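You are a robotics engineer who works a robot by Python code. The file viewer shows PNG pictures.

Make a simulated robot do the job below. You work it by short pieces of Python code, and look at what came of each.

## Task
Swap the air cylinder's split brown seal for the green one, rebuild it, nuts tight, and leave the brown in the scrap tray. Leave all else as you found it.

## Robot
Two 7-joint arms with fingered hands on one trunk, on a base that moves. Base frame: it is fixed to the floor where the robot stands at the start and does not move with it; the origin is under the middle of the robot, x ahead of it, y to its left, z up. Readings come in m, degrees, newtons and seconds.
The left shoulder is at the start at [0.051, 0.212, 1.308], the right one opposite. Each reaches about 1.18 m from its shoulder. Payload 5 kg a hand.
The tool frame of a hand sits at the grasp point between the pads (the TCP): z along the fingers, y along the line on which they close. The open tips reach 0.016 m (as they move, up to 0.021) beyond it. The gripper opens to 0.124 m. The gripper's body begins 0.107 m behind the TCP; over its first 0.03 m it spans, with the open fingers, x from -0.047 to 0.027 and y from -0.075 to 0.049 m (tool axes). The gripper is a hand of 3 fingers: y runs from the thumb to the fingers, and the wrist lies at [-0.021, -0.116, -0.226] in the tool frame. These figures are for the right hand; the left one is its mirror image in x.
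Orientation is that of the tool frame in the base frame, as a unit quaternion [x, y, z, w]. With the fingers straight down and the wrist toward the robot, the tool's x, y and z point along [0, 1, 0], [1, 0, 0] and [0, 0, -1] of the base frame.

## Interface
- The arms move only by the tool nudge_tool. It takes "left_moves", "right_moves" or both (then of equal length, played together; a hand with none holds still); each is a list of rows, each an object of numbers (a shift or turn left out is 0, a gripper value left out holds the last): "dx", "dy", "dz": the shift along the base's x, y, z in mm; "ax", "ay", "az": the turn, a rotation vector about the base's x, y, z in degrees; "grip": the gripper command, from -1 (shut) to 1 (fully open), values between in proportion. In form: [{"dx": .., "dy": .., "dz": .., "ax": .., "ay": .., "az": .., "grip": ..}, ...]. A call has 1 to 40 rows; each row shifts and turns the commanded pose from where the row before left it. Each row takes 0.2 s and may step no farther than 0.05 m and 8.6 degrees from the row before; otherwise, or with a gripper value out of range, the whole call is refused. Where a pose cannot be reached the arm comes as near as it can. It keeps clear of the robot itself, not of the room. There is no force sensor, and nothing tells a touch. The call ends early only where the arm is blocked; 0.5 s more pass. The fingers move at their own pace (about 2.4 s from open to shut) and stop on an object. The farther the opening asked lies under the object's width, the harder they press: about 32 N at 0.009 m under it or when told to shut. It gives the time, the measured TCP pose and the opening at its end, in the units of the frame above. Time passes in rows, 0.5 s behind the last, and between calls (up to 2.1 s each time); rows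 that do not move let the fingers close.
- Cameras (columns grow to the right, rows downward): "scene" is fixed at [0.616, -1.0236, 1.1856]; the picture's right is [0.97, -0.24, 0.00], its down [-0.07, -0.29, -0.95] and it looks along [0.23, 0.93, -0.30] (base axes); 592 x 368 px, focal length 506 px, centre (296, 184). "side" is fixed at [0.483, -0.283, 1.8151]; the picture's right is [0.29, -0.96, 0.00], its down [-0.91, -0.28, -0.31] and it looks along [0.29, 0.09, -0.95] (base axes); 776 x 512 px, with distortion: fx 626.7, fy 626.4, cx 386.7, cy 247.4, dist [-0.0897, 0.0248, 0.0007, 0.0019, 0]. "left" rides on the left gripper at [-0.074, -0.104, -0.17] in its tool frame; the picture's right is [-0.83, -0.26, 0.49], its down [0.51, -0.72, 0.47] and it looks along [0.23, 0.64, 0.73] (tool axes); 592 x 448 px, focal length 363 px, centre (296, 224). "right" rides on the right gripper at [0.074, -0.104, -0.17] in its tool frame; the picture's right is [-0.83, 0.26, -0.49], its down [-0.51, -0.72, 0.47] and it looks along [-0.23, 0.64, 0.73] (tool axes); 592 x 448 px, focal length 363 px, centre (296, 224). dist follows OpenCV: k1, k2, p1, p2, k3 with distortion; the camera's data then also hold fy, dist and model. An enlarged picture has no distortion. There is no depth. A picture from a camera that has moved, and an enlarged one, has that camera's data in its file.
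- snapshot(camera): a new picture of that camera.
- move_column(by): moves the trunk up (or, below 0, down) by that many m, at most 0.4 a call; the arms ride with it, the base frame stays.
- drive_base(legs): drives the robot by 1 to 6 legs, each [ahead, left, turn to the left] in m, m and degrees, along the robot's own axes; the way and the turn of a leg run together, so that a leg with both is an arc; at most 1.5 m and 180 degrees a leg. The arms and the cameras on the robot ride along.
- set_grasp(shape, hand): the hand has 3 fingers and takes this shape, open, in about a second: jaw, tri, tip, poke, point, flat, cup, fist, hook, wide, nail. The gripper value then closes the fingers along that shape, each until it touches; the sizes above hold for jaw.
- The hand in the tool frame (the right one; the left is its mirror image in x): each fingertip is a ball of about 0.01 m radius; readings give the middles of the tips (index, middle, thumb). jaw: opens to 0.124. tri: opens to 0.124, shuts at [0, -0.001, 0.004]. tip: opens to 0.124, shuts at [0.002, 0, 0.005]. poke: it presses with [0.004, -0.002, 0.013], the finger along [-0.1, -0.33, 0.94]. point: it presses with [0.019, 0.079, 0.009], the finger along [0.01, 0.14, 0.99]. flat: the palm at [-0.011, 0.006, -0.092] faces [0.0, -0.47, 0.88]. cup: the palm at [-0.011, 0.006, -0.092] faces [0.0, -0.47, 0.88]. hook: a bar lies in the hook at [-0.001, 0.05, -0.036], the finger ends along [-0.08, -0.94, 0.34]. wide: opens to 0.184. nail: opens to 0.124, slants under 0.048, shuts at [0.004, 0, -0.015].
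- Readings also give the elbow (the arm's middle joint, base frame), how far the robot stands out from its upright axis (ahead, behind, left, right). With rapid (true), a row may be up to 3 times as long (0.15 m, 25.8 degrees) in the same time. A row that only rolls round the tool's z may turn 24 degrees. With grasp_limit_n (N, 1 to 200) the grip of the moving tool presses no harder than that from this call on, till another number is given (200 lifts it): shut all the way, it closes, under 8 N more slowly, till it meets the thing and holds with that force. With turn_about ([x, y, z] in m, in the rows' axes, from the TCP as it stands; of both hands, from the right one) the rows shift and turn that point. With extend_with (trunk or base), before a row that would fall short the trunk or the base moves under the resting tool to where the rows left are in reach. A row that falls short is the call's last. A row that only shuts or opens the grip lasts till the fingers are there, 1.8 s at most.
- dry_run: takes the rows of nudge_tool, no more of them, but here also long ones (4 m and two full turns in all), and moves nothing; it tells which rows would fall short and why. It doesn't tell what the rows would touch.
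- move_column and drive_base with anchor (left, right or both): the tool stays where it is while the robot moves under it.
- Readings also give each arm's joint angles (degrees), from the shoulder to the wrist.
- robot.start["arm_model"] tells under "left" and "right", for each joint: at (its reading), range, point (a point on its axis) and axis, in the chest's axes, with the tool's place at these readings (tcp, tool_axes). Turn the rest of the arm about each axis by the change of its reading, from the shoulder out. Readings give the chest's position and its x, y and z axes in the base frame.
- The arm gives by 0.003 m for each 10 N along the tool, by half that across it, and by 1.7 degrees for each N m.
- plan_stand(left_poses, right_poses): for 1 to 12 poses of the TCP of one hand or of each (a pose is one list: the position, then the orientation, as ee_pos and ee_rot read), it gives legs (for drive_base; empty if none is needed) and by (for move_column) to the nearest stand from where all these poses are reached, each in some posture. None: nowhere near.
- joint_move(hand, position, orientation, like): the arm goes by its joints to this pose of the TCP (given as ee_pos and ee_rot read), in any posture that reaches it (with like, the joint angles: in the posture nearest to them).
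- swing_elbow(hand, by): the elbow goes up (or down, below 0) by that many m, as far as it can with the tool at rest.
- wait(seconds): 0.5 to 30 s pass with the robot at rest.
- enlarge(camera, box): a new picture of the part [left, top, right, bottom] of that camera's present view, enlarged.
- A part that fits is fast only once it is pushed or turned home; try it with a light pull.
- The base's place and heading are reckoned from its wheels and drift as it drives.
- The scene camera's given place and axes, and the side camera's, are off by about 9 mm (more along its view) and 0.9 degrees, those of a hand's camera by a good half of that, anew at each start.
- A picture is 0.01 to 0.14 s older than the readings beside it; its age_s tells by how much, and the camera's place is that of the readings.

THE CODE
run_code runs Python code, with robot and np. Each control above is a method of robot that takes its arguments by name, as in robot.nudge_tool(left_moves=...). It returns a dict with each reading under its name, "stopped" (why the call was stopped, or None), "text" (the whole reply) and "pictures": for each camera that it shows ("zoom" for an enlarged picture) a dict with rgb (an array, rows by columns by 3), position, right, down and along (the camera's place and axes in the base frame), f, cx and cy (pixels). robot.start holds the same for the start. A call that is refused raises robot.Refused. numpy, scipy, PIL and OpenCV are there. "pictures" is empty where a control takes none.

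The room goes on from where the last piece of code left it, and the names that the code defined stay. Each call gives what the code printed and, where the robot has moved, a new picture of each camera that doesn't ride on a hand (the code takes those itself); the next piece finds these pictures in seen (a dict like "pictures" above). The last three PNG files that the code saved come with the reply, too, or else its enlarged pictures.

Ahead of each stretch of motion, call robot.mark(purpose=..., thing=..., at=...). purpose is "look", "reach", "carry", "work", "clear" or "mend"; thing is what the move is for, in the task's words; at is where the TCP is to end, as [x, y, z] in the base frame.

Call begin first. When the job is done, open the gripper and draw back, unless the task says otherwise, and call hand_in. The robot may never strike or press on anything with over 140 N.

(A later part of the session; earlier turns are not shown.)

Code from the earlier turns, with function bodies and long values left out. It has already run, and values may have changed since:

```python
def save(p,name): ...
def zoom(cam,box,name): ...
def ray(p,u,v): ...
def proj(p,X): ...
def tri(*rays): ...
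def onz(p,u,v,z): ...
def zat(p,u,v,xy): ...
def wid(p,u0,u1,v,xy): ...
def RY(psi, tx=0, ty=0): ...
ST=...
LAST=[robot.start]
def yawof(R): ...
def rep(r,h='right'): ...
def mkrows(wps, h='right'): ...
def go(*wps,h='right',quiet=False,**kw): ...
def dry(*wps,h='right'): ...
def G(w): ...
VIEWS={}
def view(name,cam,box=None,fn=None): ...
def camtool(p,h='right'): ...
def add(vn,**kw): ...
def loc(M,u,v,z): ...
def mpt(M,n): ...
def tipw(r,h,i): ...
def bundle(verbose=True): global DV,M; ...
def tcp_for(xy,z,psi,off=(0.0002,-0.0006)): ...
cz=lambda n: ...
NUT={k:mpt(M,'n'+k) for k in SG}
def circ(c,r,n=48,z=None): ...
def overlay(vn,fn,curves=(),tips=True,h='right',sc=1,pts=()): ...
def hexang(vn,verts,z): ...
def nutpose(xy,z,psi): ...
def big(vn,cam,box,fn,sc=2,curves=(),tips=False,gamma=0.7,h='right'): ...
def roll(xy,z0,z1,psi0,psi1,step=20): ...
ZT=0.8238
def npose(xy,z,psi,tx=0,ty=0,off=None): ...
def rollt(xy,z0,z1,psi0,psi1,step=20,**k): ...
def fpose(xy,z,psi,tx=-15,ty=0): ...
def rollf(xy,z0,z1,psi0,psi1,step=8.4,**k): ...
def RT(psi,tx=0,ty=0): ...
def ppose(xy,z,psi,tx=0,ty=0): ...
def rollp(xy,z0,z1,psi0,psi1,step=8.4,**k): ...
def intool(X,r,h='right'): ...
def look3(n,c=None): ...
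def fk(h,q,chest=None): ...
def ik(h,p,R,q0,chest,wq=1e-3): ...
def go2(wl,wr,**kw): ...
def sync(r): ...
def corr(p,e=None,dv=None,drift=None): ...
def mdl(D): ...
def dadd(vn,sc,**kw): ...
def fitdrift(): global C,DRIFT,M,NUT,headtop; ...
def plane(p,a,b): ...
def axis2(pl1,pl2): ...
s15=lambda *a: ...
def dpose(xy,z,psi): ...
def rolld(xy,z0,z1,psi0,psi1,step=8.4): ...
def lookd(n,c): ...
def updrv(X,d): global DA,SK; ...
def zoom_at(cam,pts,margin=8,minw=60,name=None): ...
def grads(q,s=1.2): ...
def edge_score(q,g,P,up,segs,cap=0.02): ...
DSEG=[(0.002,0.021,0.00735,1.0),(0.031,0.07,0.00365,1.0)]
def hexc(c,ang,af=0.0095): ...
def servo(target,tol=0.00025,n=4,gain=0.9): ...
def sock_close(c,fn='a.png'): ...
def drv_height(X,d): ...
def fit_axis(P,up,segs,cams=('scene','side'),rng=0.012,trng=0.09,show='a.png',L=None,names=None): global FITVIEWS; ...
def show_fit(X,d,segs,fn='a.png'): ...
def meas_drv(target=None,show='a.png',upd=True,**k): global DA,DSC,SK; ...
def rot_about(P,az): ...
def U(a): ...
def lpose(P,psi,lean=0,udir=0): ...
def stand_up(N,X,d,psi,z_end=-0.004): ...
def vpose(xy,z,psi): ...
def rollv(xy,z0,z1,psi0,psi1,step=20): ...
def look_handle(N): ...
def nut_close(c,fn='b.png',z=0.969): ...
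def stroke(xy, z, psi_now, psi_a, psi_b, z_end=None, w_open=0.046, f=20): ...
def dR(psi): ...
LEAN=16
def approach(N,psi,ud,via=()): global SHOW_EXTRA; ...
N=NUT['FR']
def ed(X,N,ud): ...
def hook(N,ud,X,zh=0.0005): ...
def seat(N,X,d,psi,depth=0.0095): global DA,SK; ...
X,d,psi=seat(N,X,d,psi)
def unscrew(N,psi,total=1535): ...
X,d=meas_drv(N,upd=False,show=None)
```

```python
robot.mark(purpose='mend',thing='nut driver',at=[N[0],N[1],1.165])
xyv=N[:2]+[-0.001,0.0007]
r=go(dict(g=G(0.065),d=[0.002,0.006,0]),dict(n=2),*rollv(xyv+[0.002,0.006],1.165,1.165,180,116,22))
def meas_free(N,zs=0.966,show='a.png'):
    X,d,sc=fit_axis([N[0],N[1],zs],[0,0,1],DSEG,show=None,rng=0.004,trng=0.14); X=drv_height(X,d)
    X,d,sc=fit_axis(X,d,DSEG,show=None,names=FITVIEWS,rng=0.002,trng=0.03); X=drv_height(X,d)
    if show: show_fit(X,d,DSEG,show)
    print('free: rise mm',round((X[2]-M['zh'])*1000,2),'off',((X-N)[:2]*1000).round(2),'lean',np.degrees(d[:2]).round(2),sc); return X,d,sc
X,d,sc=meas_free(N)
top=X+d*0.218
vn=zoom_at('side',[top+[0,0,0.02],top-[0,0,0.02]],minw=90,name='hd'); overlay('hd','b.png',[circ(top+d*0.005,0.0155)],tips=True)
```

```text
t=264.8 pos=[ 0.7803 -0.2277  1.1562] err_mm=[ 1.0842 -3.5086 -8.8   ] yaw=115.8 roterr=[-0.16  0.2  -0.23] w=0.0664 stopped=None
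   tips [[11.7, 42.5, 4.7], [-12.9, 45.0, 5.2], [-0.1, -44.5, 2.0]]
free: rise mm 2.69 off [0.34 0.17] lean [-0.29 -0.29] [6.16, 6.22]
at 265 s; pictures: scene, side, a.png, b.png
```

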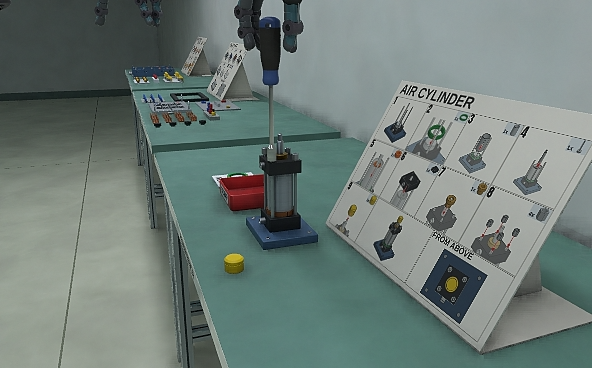

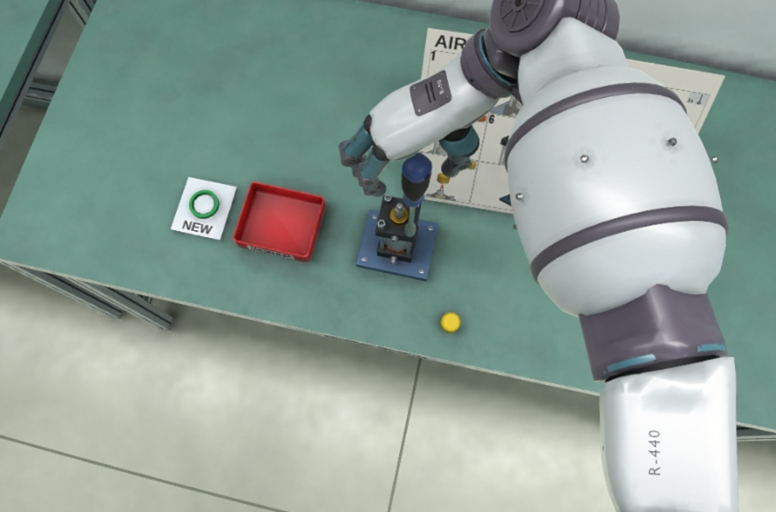

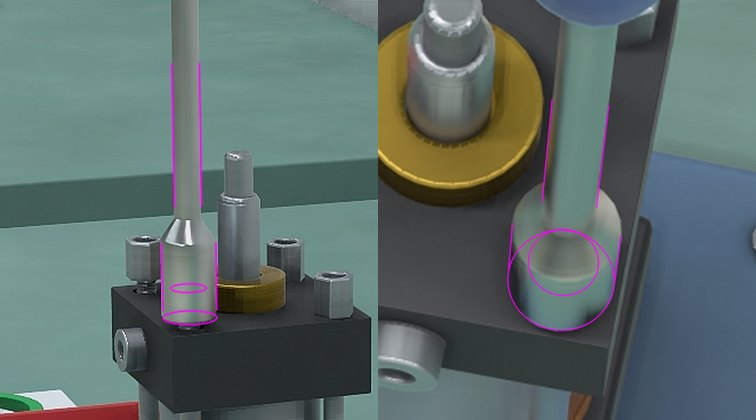

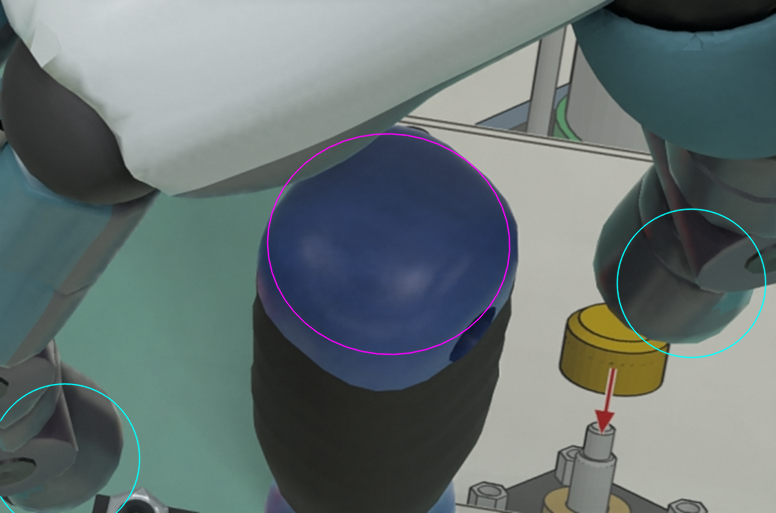

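```python
robot.mark(purpose='work',thing='front-right nut',at=[N[0],N[1],1.165])
r=go(*rollv(xyv,1.165,1.165,116,-111,20),dict(n=1),dict(g=-1),*rollv(xyv,1.165,1.1655,-111,159,19),grasp_limit_n=11)
r=go(dict(d=[0,0,0.004],n=2))
look_handle(N); nut_close(N)
```

```text
Traceback (most recent call last):
  File "code100", line 3, in <module>
    r=go(*rollv(xyv,1.165,1.165,116,-111,20),dict(n=1),dict(g=-1),*rollv(xyv,1.165,1.1655,-111,159,19),grasp_limit_n=11)
  File "code10", line 35, in go
    r=robot.nudge_tool(**{h+'_moves':rows},**kw); ST[h]=s; LAST[0]=r
Refused: row 1 steps farther than a row can; nothing moved
at 265 s; pictures: scene, side
```

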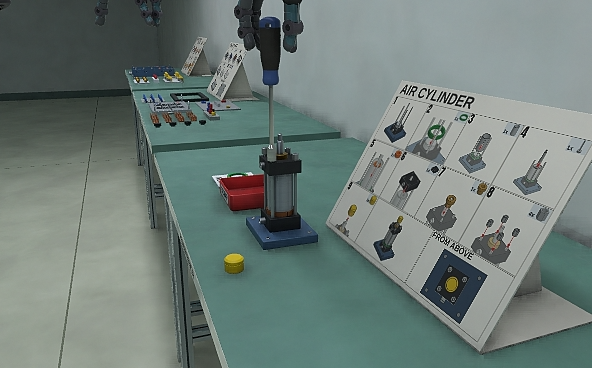

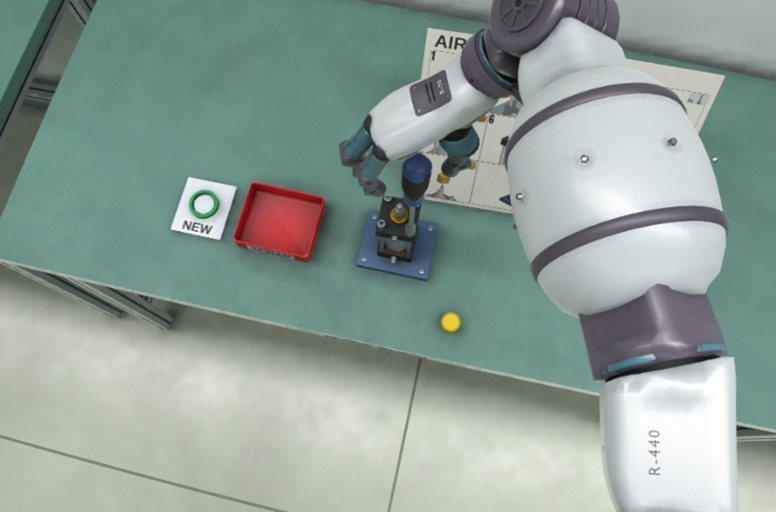

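```python
def rolls(xy,z0,z1,psi0,psi1,step=20):
    s=np.sign(psi1-psi0)*7
    return [dict(**vpose(xy,z0,psi0+s))]+rollv(xy,z0,z1,psi0+s,psi1,step)
r=go(*rolls(xyv,1.165,1.165,116,-111,20),dict(n=1))
print(r['chest position'],r['right_joint angles'])
look_handle(N)
```

```text
t=269.2 pos=[ 0.7803 -0.2299  1.1611] err_mm=[ 2.6545 -2.4812 -3.9   ] yaw=-111.3 roterr=[ 0.02  0.11 -0.32] w=0.0652 stopped=None
   tips [[11.6, 42.3, 4.8], [-13.1, 41.1, 5.9], [-0.4, -42.8, 2.5]]
[0.0346, 0.0015, 1.3164] [137.0, 23.1, -126.5, 77.8, 104.3, -106.6, 152.9]
at 269 s; pictures: scene, side, a.png
```

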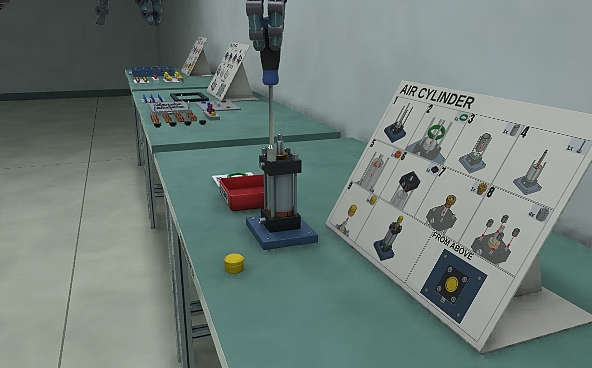

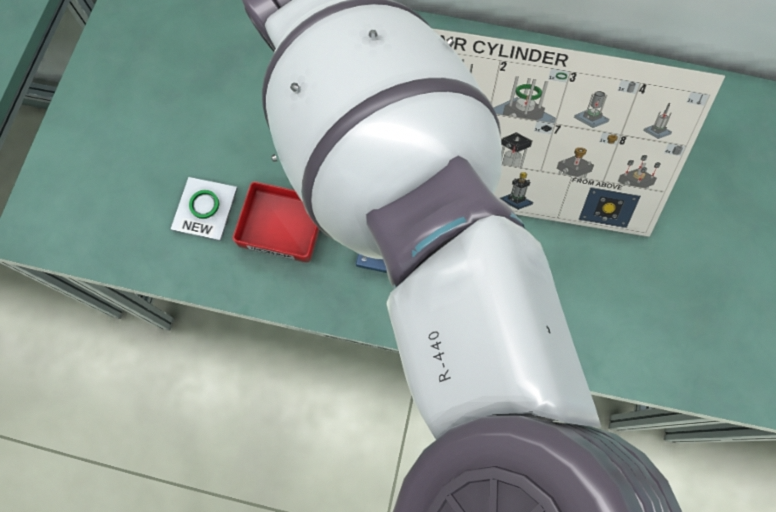

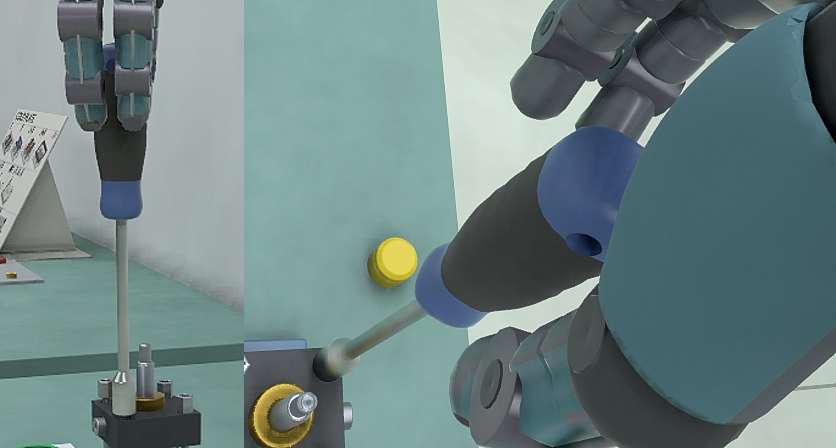

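```python
def resync(h='right',gain=1.0):
    r=LAST[0]; ST[h]['p']=ST[h]['p']+gain*(np.array(r[h+'_ee_pos'])-ST[h]['p'])
resync(); xyv=N[:2].copy()
r=go(dict(**vpose(xyv,1.163,-111),g=G(0.04)),dict(g=-1),*rollv(xyv,1.163,1.1635,-111,159,19),grasp_limit_n=11)
r=go(dict(d=[0,0,0.004],n=2))
look_handle(N); nut_close(N)
```

```text
t=275.4 pos=[ 0.7785 -0.2309  1.1627] err_mm=[-0.6207 -0.6707 -0.8   ] yaw=158.7 roterr=[-0.06  0.09 -0.35] w=0.0225 stopped=None
   tips [[12.8, 19.8, 4.8], [-12.5, 18.0, 4.0], [1.2, -23.6, 4.0]]
t=276.2 pos=[ 0.7793 -0.2306  1.1667] err_mm=[ 0.1793 -0.3707 -0.8   ] yaw=158.7 roterr=[-0.06  0.09 -0.35] w=0.0225 stopped=None
   tips [[12.8, 19.8, 4.8], [-12.5, 18.0, 4.0], [1.2, -23.6, 4.0]]
at 276 s; pictures: scene, side, a.png, b.png
```

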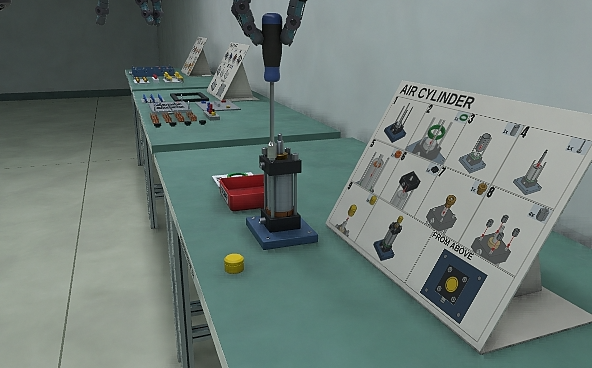

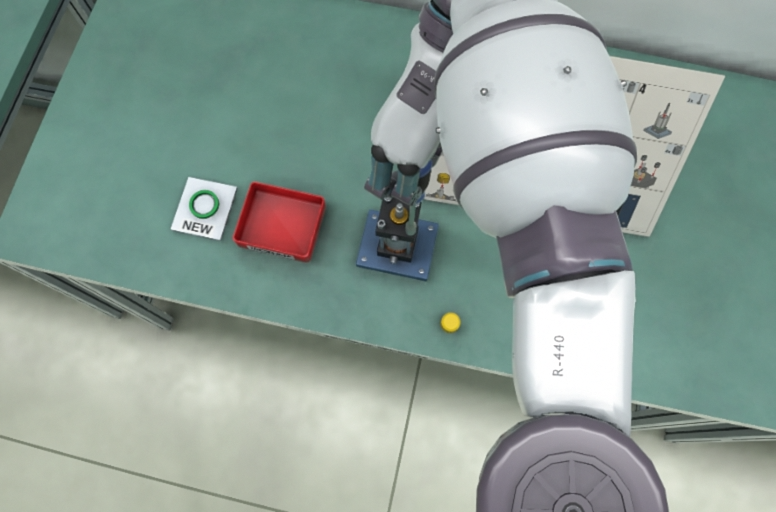

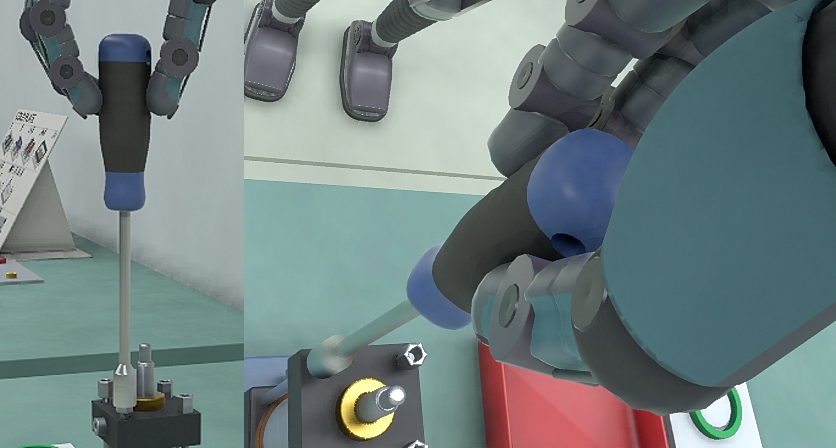

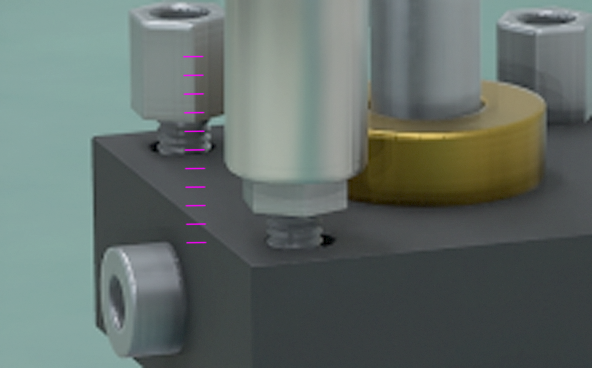

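```python
print(NUT,M,DSEG,FITVIEWS,LEAN)
view('s','scene',fn='s.png'); view('t','side',fn='t.png')
X,d=meas_drv(NUT['FR'] if isinstance(NUT,dict) else None)
```

```text
{'FL': array([ 0.7741, -0.1877,  0.9743]), 'FR': array([ 0.7778, -0.2294,  0.9743]), 'BR': array([ 0.8195, -0.2257,  0.9743]), 'BL': array([ 0.8158, -0.184 ,  0.9743])} {'cx': np.float64(0.7968365340662557), 'cy': np.float64(-0.2067213350473238), 'yaw': np.float64(5.04569548545635), 'su': np.float64(0.03782999208377041), 'sv': np.float64(0.047768125332722476), 'zs': np.float64(0.8391828903898235), 'a': np.float64(0.020930622931577037), 'zn': np.float64(0.9742716032168782), 'h': np.float64(0.02852535549625601), 'zh': np.float64(0.9632102799985898), 'zg': np.float64(0.941879662385337), 'pl': np.float64(0.0384871554127776), 'zpl': np.float64(0.8514228964752517), 'pu': np.float64(0.03486564063241624), 'zpu': np.float64(0.952706334439183), 'zk': np.float64(1.0129598425385693)} [(0.002, 0.021, 0.00735, 1.0), (0.031, 0.07, 0.00365, 1.0)] ['z_scene', 'z_side'] 16
socket [ 0.778  -0.2299  0.9704] lean [0.98 0.2 ] score [6.38, 6.31] off mm [ 0.19 -0.44 -3.87]
at 276 s; pictures: s.png, t.png, a.png
```

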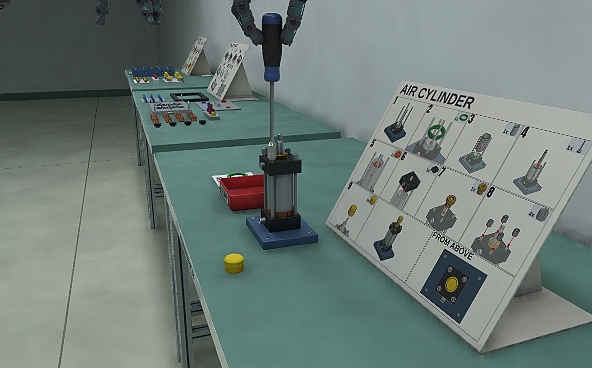

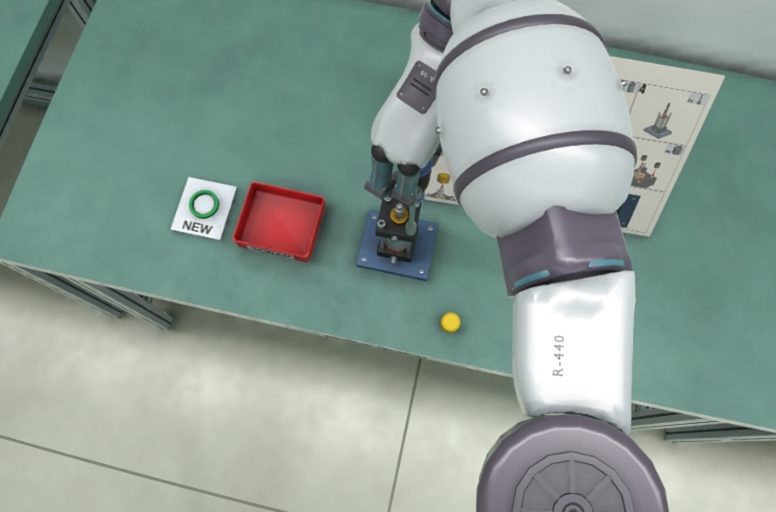

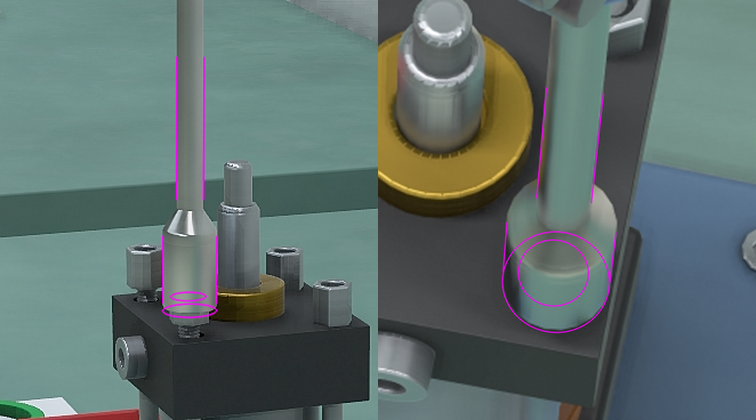

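```python
N=NUT['BR']
robot.mark(purpose='carry',thing='nut driver to the rear right nut',at=lpose(N+U(281)*0.004+[0,0,0.0035],77,LEAN,281)['p'].tolist())
X,d=approach(N,77,281,via=[dict(d=[0,0,0.006]),dict(d=[0,0,0.009])])
nut_close(NUT['FR'],'b.png')
```

```text
t=279.5 pos=[ 0.8307 -0.2821  1.1683] err_mm=[ 1.3856 -1.1164  0.439 ] yaw=75.8 roterr=[-0.13  0.05 -0.4 ] w=0.0214 stopped=None
   tips [[12.8, 19.8, 4.8], [-13.0, 18.3, 4.2], [-0.3, -23.6, 4.3]]
socket [ 0.8144 -0.2331  0.9786] lean [  5.14 -14.12] score [5.05, 4.96] off mm [-5.11 -7.39  4.31]
e,delta 6.28 -6.43
at 279 s; pictures: scene, side, a.png, b.png
```

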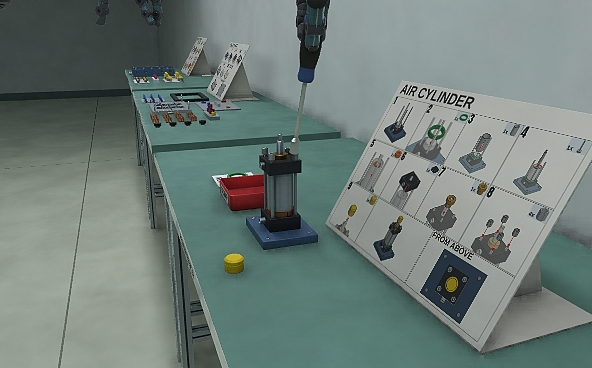

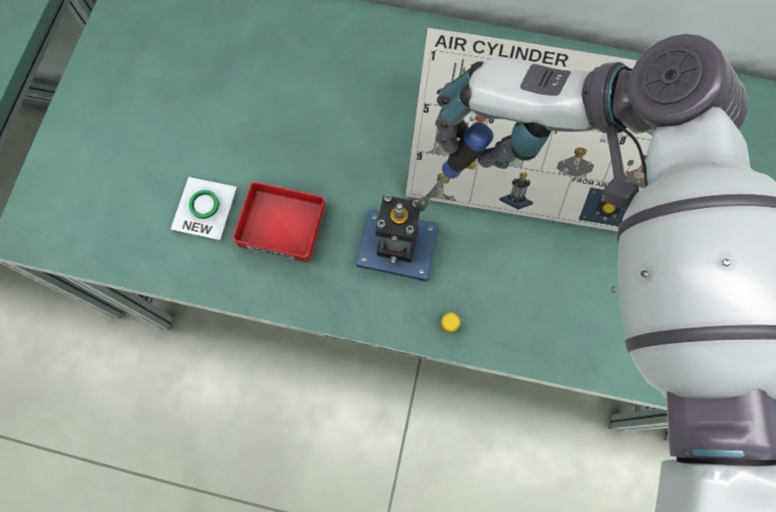

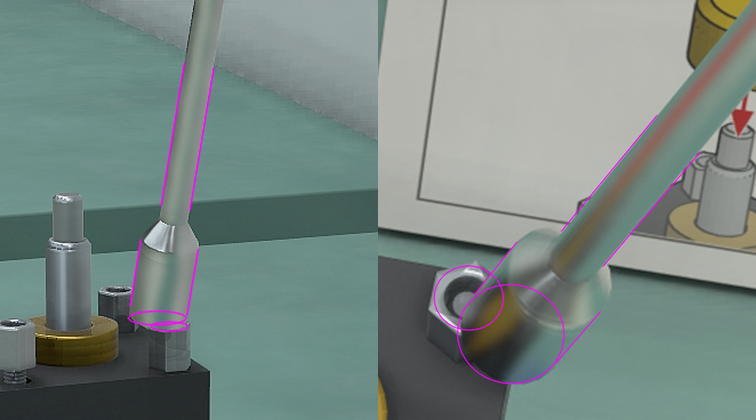

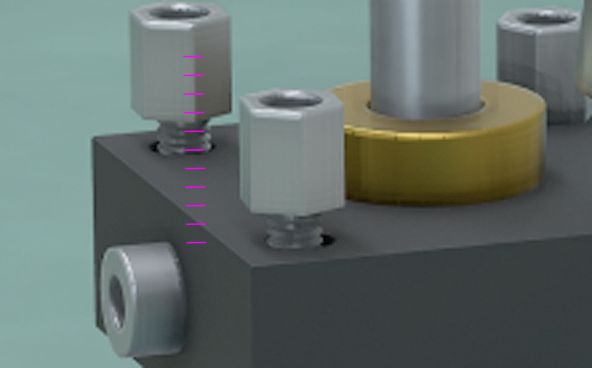

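```python
robot.mark(purpose='work',thing='nut driver onto the rear right nut',at=dpose(N[:2],N[2]-0.0095,77)['p'].tolist())
X,d=hook(N,281,X)
```

```text
socket [ 0.8192 -0.2294  0.9757] lean [  4.96 -13.95] score [5.34, 5.3] off mm [-0.28 -3.63  1.47]
  e,delta,z [ 3.51 -0.97  1.47]
socket [ 0.8197 -0.2257  0.9737] lean [  4.99 -13.49] score [5.43, 5.55] off mm [ 0.21  0.07 -0.56]
  e,delta,z [-0.03  0.22 -0.56]
at 282 s; pictures: scene, side, a.png
```

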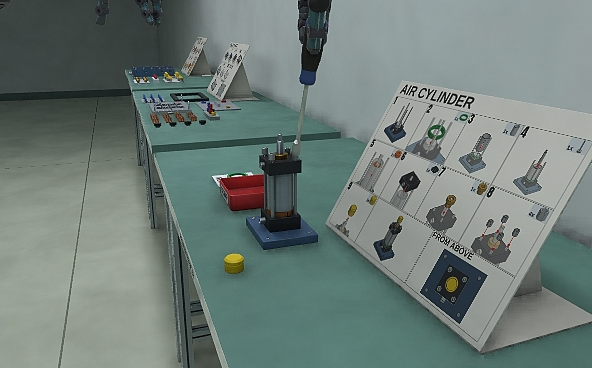

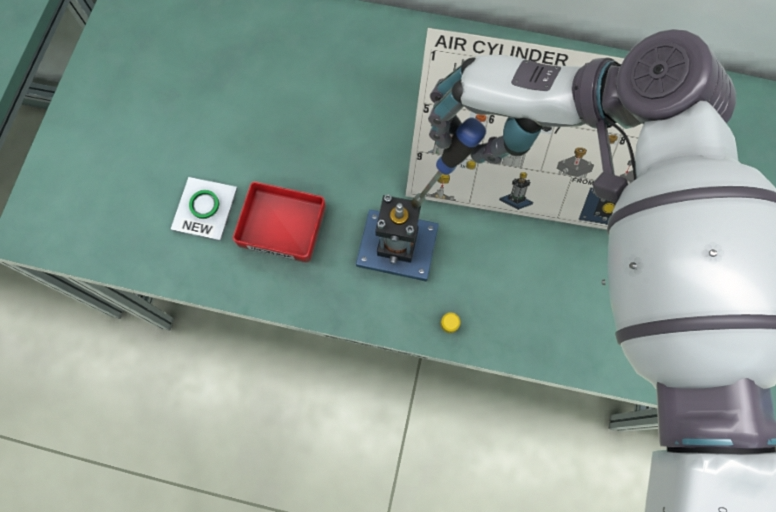

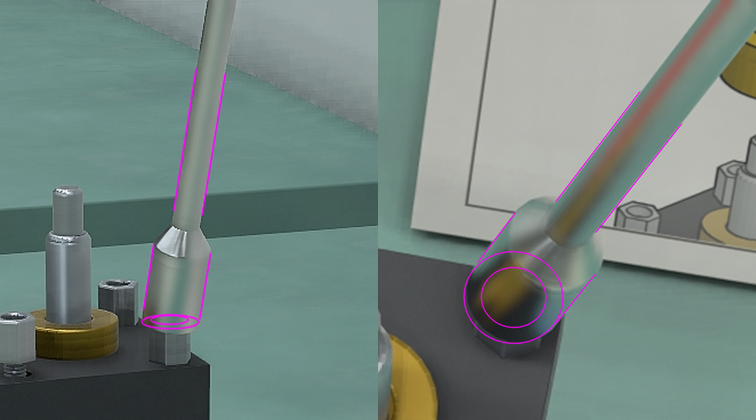

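```python
X,d,psi=seat(N,X,d,77); print(psi); rep(LAST[0])
```

```text
socket [ 0.8197 -0.2255  0.9702] lean [-0.16  0.32] score [5.66, 5.66] off mm [ 0.16  0.27 -4.1 ]
socket [ 0.8196 -0.2256  0.965 ] lean [-0.    0.47] score [5.71, 5.98] off mm [ 0.04  0.16 -9.3 ]
77
t=283.9 pos=[ 0.8182 -0.2244  1.1601] err_mm=[ 0.4268  1.3506 -0.9786] yaw=76.8 roterr=[-0.02 -0.24 -0.21] w=0.0213 stopped=None
   tips [[12.8, 19.8, 4.8], [-13.0, 18.3, 4.2], [-0.3, -23.6, 4.3]]
at 284 s; pictures: scene, side, a.png
```

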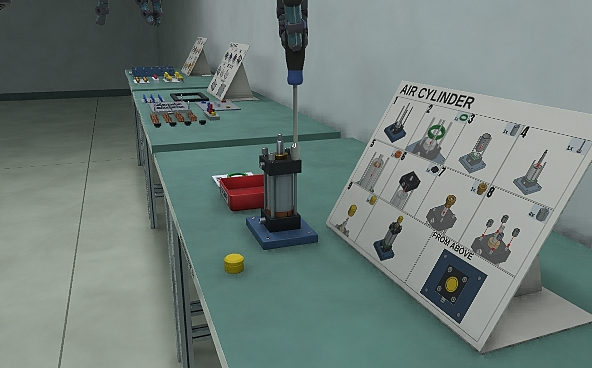

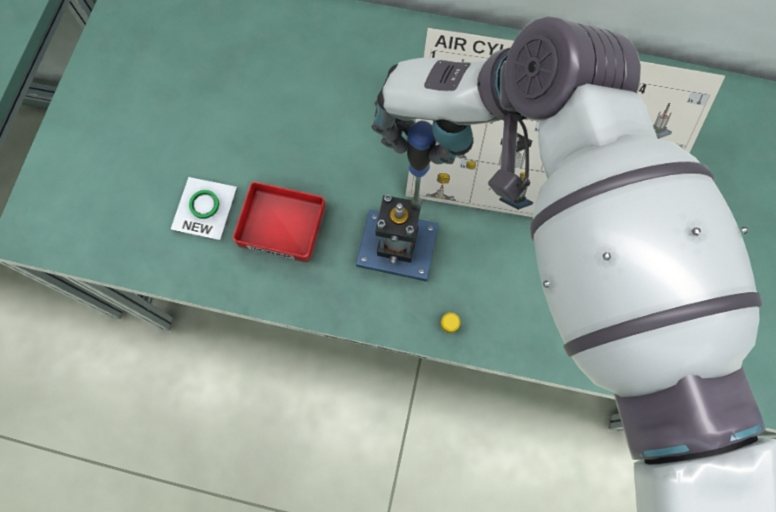

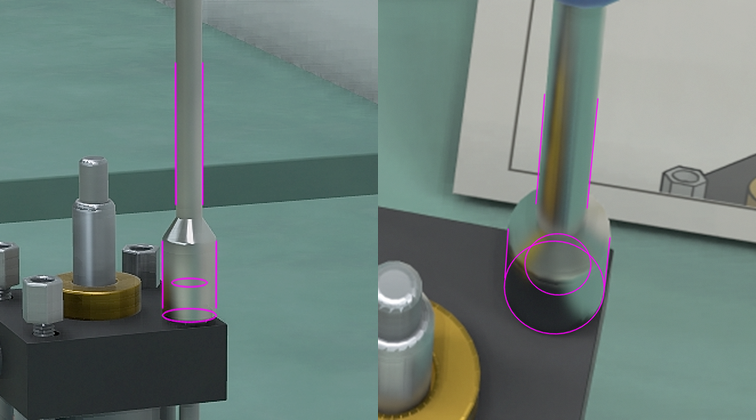

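```python
def brk(N,psi,psi1=195):
    xy=N[:2]+[-0.0005,0.0005]; z=ST['right']['p'][2]-0.0008
    return go(dict(**vpose(xy,z,psi),g=-1),dict(n=1),*rollv(xy,z,z,psi,psi+36,9),*rollv(xy,z,z,psi+36,psi1,21),grasp_limit_n=200)
def restroke(N,psi_now,psi_a,psi_b,z0,z1,f=11,quiet=False,wo=0.058):
    xy=N[:2]+[-0.0005,0.0005]; resync(gain=0.7)
    return go(dict(g=G(wo)),*rolls(xy,z0,z0,psi_now,psi_a,23.5),dict(g=-1),*rollv(xy,z0,z1,psi_a,psi_b,23),grasp_limit_n=f,quiet=quiet)
robot.mark(purpose='work',thing='rear right nut',at=[N[0],N[1],1.165])
r=brk(N,77)
look_handle(N)
```

```text
t=287.1 pos=[ 0.8181 -0.2254  1.159 ] err_mm=[-2.4534 -0.2685 -1.2786] yaw=-168.6 roterr=[-0.   -0.   -3.55] w=0.0183 stopped=None
   tips [[12.2, 17.0, 4.1], [-10.9, 19.1, 4.9], [-2.5, -22.6, 3.5]]
at 287 s; pictures: scene, side, a.png
```

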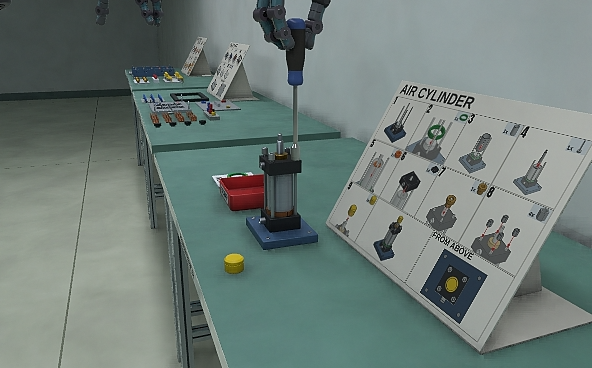

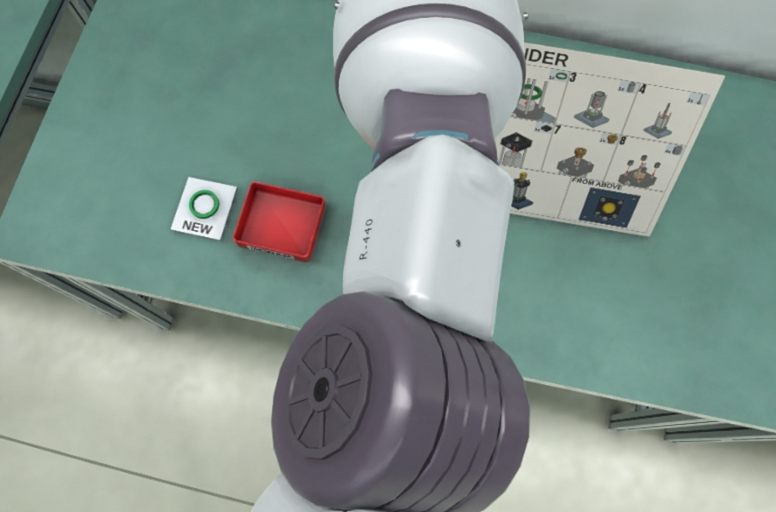

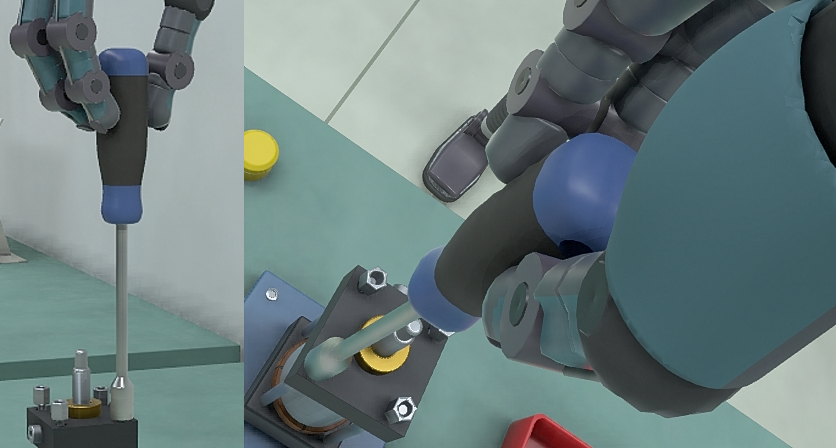

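```python
q=robot.snapshot(camera='scene'); print(q.keys()); print(q['text'][:600])
print(LAST[0]['right_joints'] if 'right_joints' in LAST[0] else LAST[0].keys())
print(LAST[0]['text'])
```

```text
dict_keys(['stopped', 'text', 'taken', 'pictures'])
taken
dict_keys(['stopped', 'text', 'clock', 'left_ee_pos', 'left_ee_rot', 'left_grip_width', 'left_shape', 'left_fingertips', 'left_joint angles', 'left_elbow', 'right_ee_pos', 'right_ee_rot', 'right_grip_width', 'right_shape', 'right_fingertips', 'right_joint angles', 'right_elbow', 'right hand out of reach, approached as far as the arm can', "right joints allow a turn about the tool's z of", 'trunk travel left (down, up)', 'robot x, y, heading', 'stands out', 'chest position', 'chest axes', 'pictures'])
clock: 287.1
left_ee_pos: [0.5333, 0.3283, 1.1918]
left_ee_rot: [0.868, 0.497, 0.001, 0.001]
left_grip_width: 0.1238
left_shape: jaw
left_fingertips: [[-0.0092, 0.0703, 0.0043], [0.0164, 0.0725, 0.0048], [0.0, -0.0711, 0.0022]]
left_joint angles: [60.1, 82.9, -20.9, 131.0, 88.6, -72.3, 16.1]
left_elbow: [0.1316, 0.685, 1.2724]
right_ee_pos: [0.8181, -0.2254, 1.159]
right_ee_rot: [0.774, -0.633, 0.0, 0.0]
right_grip_width: 0.0183
right_shape: tri
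right_fingertips: [[0.0122, 0.017, 0.0041], [-0.0109, 0.0191, 0.0049], [-0.0025, -0.0226, 0.0035]]
right_joint angles: [130.6, 12.0, -138.0, 43.9, 140.1, -115.2, -173.1]
right_elbow: [0.5028, -0.291, 1.4502]
right hand out of reach, approached as far as the arm can: row 10 (row 10: joint 6, 7 at its end (1 is at the shoulder); short by 0.001 m and 4.0 degrees)
right joints allow a turn about the tool's z of: [150.0, 0.0]
trunk travel left (down, up): [-0.496, 0.067]
robot x, y, heading: [-0.0002, 0.0031, -0.6]
stands out: [0.991, 0.26, 0.771, 0.38]
chest position: [0.0352, 0.0012, 1.3142]
chest axes: [[0.9386, -0.0064, -0.3451], [0.0069, 1.0, 0.0004], [0.345, -0.0027, 0.9386]]
at 287 s; pictures: none, as the robot has not moved
```

```python
sync(LAST[0]); print(yawof(ST['right']['R']))
r=restroke(N,191.4,-78.6,185,1.1612,1.162)
print([k for k in r if 'reach' in k])
look_handle(N); X,d=meas_drv(N,upd=False,show=None)
```

```text
-168.55462298036826
t=296.9 pos=[ 0.8215 -0.2251  1.1622] err_mm=[0.9527 0.2981 0.2   ] yaw=-175.2 roterr=[ 0.08  0.08 -0.22] w=0.0231 stopped=None
   tips [[11.5, 13.8, 4.2], [-12.5, 22.0, 4.8], [0.4, -26.0, 2.8]]
[]
socket [ 0.8147 -0.2449  0.9704] lean [ 0.07 -1.13] score [5.8, 1.0] off mm [ -4.81 -19.13  -3.84]
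at 297 s; pictures: scene, side, a.png
```

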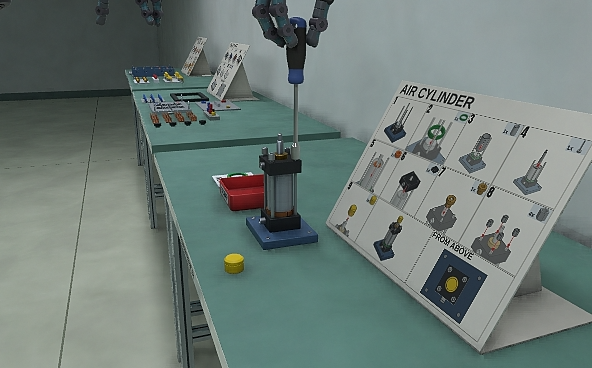

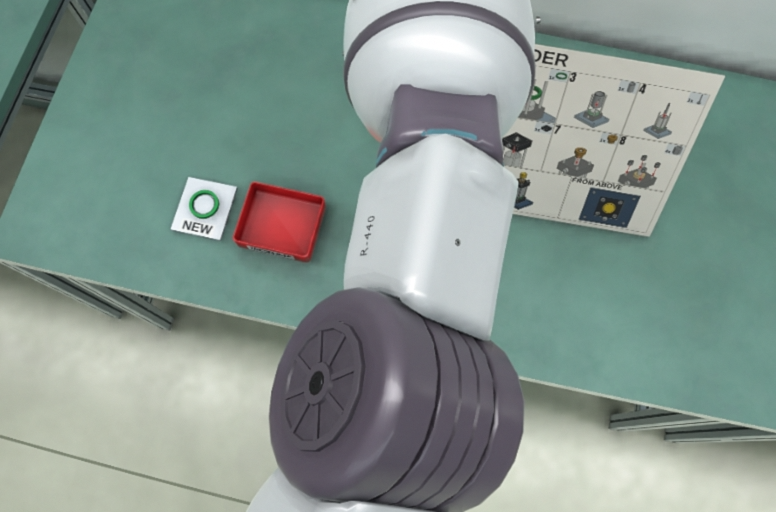

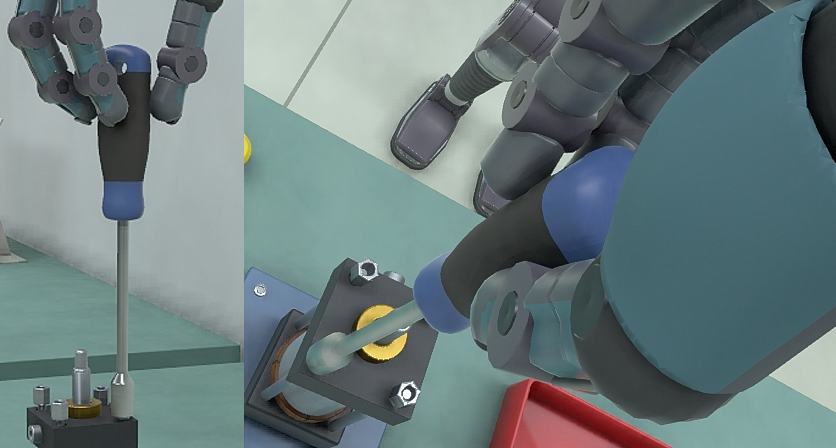

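```python
done=114+264-10
for i in range(4):
    z=1.1612+done/360*0.001
    r=restroke(N,185,-85,185,z,z+0.0007); done+=270
    if r['stopped'] or any('reach' in k for k in r): print('short'); break
print(done); look_handle(N); nut_close(N,'b.png')
```

```text
t=306.8 pos=[ 0.8208 -0.2253  1.1644] err_mm=[0.2527 0.0981 1.4778] yaw=-175.1 roterr=[ 0.01 -0.32 -0.06] w=0.0237 stopped=None
   tips [[11.5, 19.1, 3.7], [-11.7, 19.2, 4.9], [-0.3, -24.5, 3.4]]
t=316.8 pos=[ 0.8196 -0.225   1.1634] err_mm=[-0.9473  0.3981 -0.2722] yaw=-175.2 roterr=[-0.08 -0.08 -0.22] w=0.024 stopped=None
   tips [[11.5, 17.0, 5.7], [-13.2, 18.7, 3.2], [-1.9, -26.4, 3.3]]
t=327.1 pos=[ 0.8225 -0.2254  1.165 ] err_mm=[ 1.9527 -0.0019  0.5778] yaw=-175.2 roterr=[-0.   -0.   -0.22] w=0.0223 stopped=None
   tips [[11.7, 15.4, 5.4], [-13.0, 18.6, 3.6], [-0.1, -25.7, 3.4]]
t=337.3 pos=[ 0.819  -0.2271  1.1639] err_mm=[-1.5473 -1.7019 -1.2722] yaw=-175.4 roterr=[ 0.23  0.25 -0.38] w=0.0256 stopped=None
   tips [[12.7, 19.5, 5.4], [-12.7, 22.1, 5.1], [0.0, -23.3, 2.4]]
1448
at 337 s; pictures: scene, side, a.png, b.png
```

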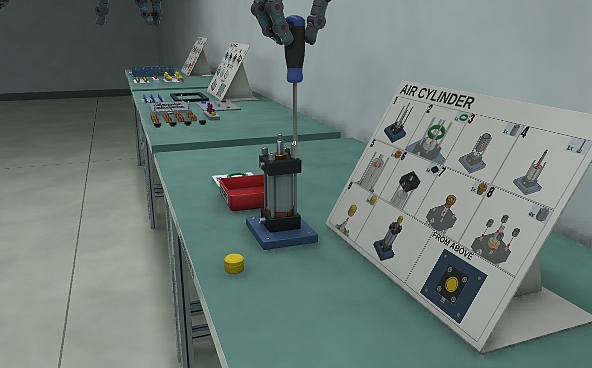

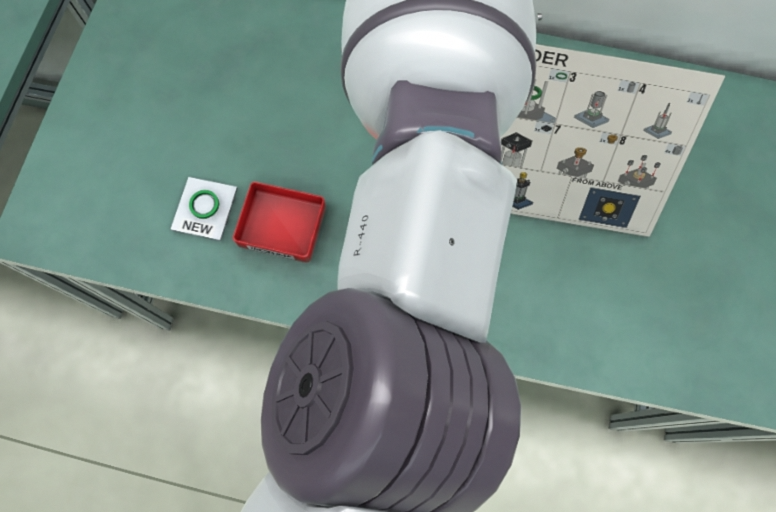

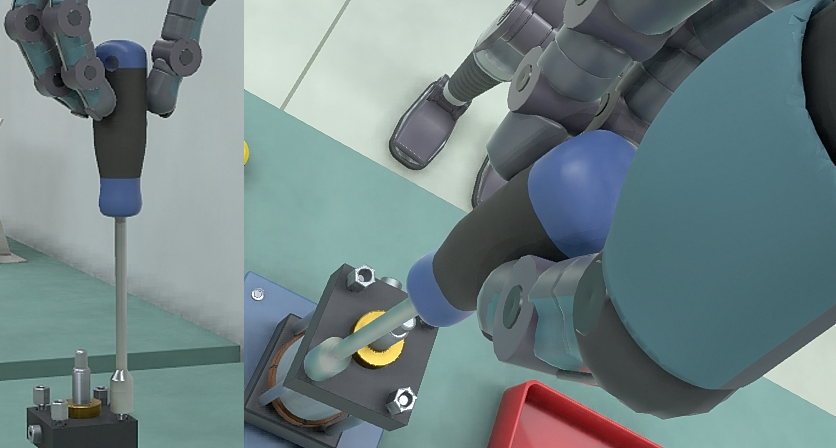

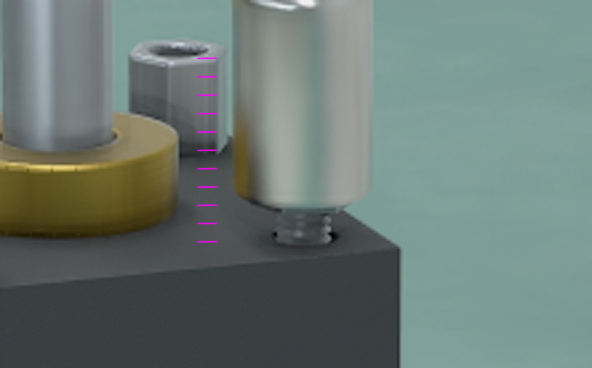

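```python
r=restroke(N,185,54,150,1.165,1.165)
look_handle(N); nut_close(N,'b.png')
```

```text
t=343.6 pos=[ 0.8218 -0.223   1.1672] err_mm=[1.6241 3.2398 2.2   ] yaw=149.7 roterr=[ 0.58 -0.32 -0.25] w=0.0206 stopped=None
   tips [[12.0, 20.4, 5.0], [-12.3, 21.2, 4.9], [1.1, -23.1, 4.1]]
at 344 s; pictures: scene, side, a.png, b.png
```

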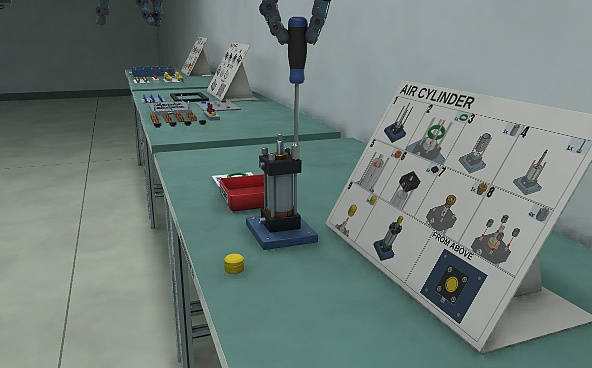

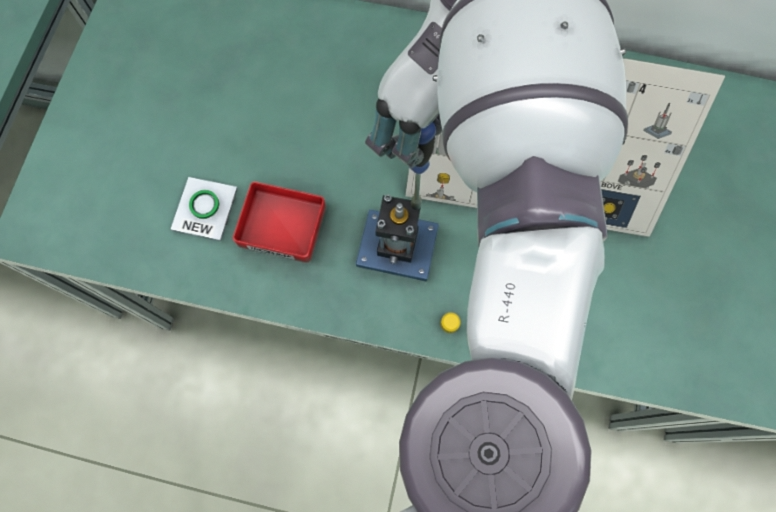

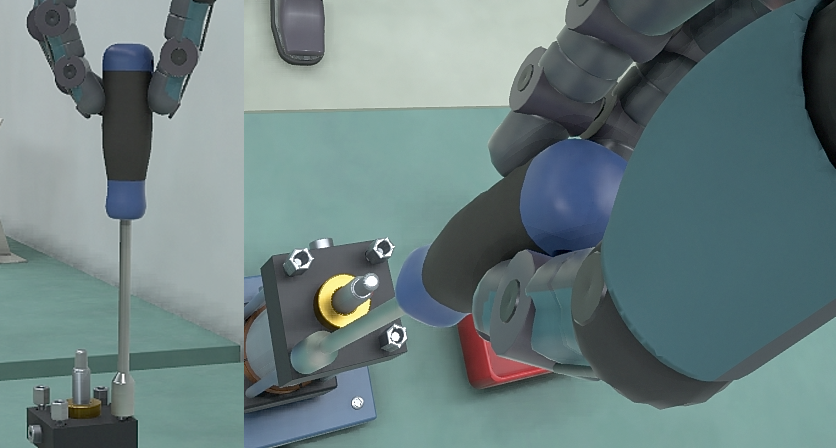

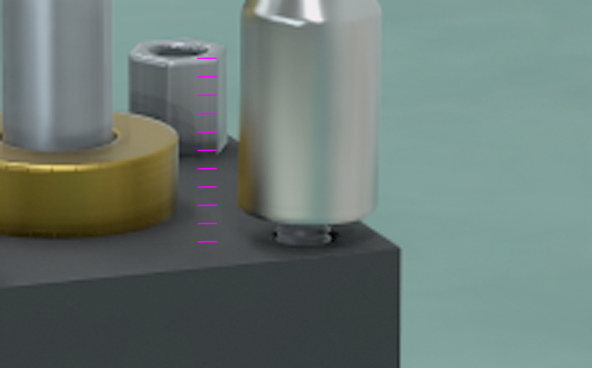

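```python
resync(); X,d=meas_drv(N,show=None)
NB=NUT['BL']
robot.mark(purpose='carry',thing='nut driver to the rear left nut',at=lpose(NB+U(281)*0.004+[0,0,0.0035],77,LEAN,281)['p'].tolist())
r=go(dict(d=np.r_[-d[:2]*0.12,0.006]),dict(d=[0,0,0.006]),dict(d=[0,0,0.009]))
X,d=meas_drv(N,show=None); nut_close(N,'b.png',z=0.974)
```

```text
socket [ 0.82   -0.2261  0.9665] lean [1.33 1.41] score [5.67, 5.28] off mm [ 0.42 -0.33 -7.75]
t=344.8 pos=[ 0.819  -0.2282  1.1879] err_mm=[-0.0193 -2.2535 -0.3   ] yaw=149.6 roterr=[-0.14 -0.21 -0.35] w=0.0205 stopped=None
   tips [[12.0, 20.4, 5.0], [-12.3, 21.2, 4.9], [1.1, -23.1, 4.1]]
socket [ 0.8218 -0.2304  0.9871] lean [-0.59  1.31] score [5.81, 6.03] off mm [ 2.3  -4.65 12.88]
at 345 s; pictures: scene, side, b.png
```

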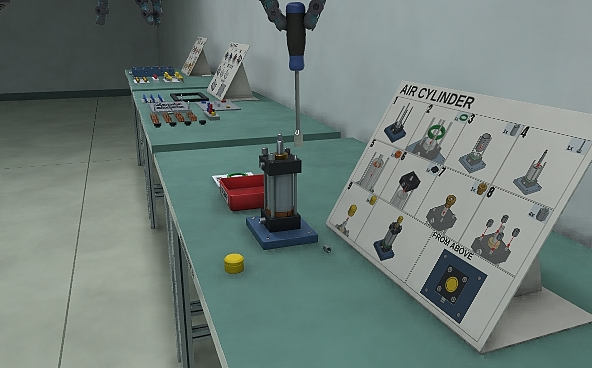

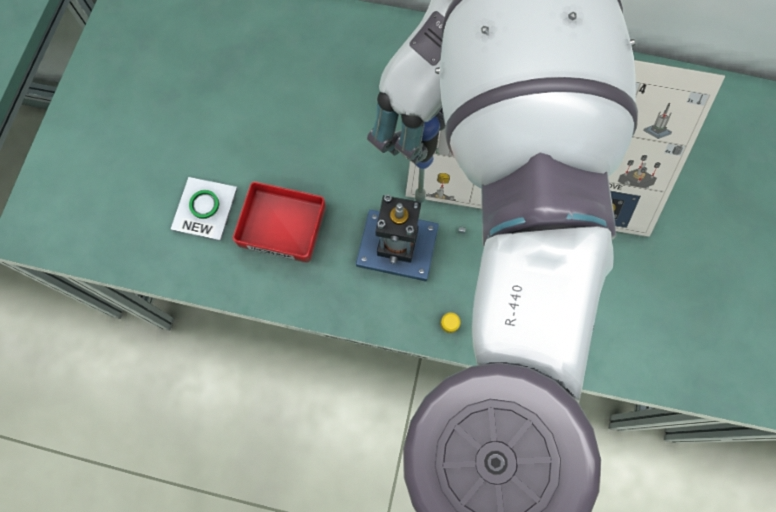

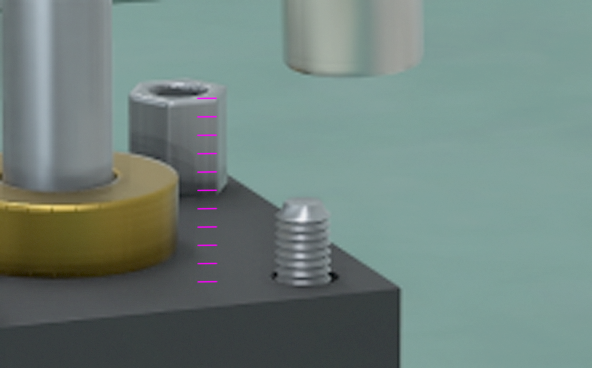

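```python
view('s','scene'); view('t','side')
Pn=onz(cz('t'),461,230,ZT+0.005); print(Pn, onz(cz('s'),327,249,ZT+0.005))
a=zoom_at('scene',[Pn],minw=40,name='n1'); b=zoom_at('side',[Pn],minw=44,name='n2')
save(VIEWS['n1'],'a.png'); save(VIEWS['n2'],'b.png')
```

```text
[ 0.8541 -0.3003  0.8288] [ 0.8539 -0.304   0.8288]
at 345 s; pictures: a.png, b.png
```

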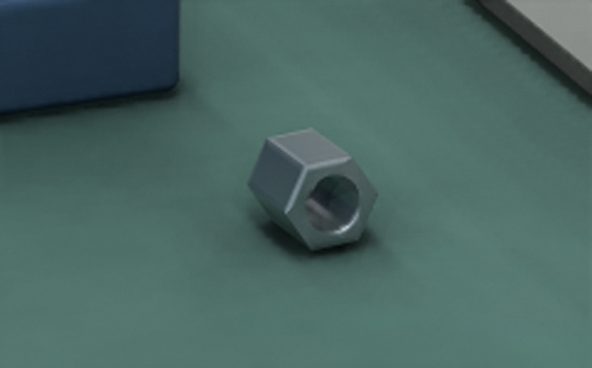

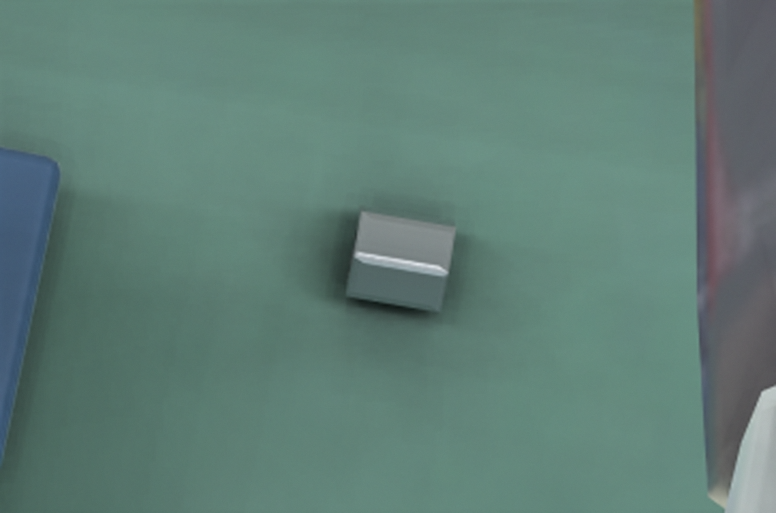

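```python
N=NUT['BL']; resync(gain=0.7)
X,d=approach(N,77,281)
```

```text
t=348.2 pos=[ 0.8278 -0.2427  1.1712] err_mm=[ 0.971  -0.9663 -0.0993] yaw=75.6 roterr=[-0.08  0.24 -0.38] w=0.0221 stopped=None
   tips [[12.0, 20.4, 5.0], [-12.3, 21.2, 4.9], [0.4, -22.7, 3.5]]
socket [ 0.8199 -0.1918  0.9766] lean [  2.51 -14.  ] score [5.06, 4.23] off mm [ 4.03 -7.73  2.35]
e,delta 8.36 2.48
at 348 s; pictures: scene, side, a.png
```

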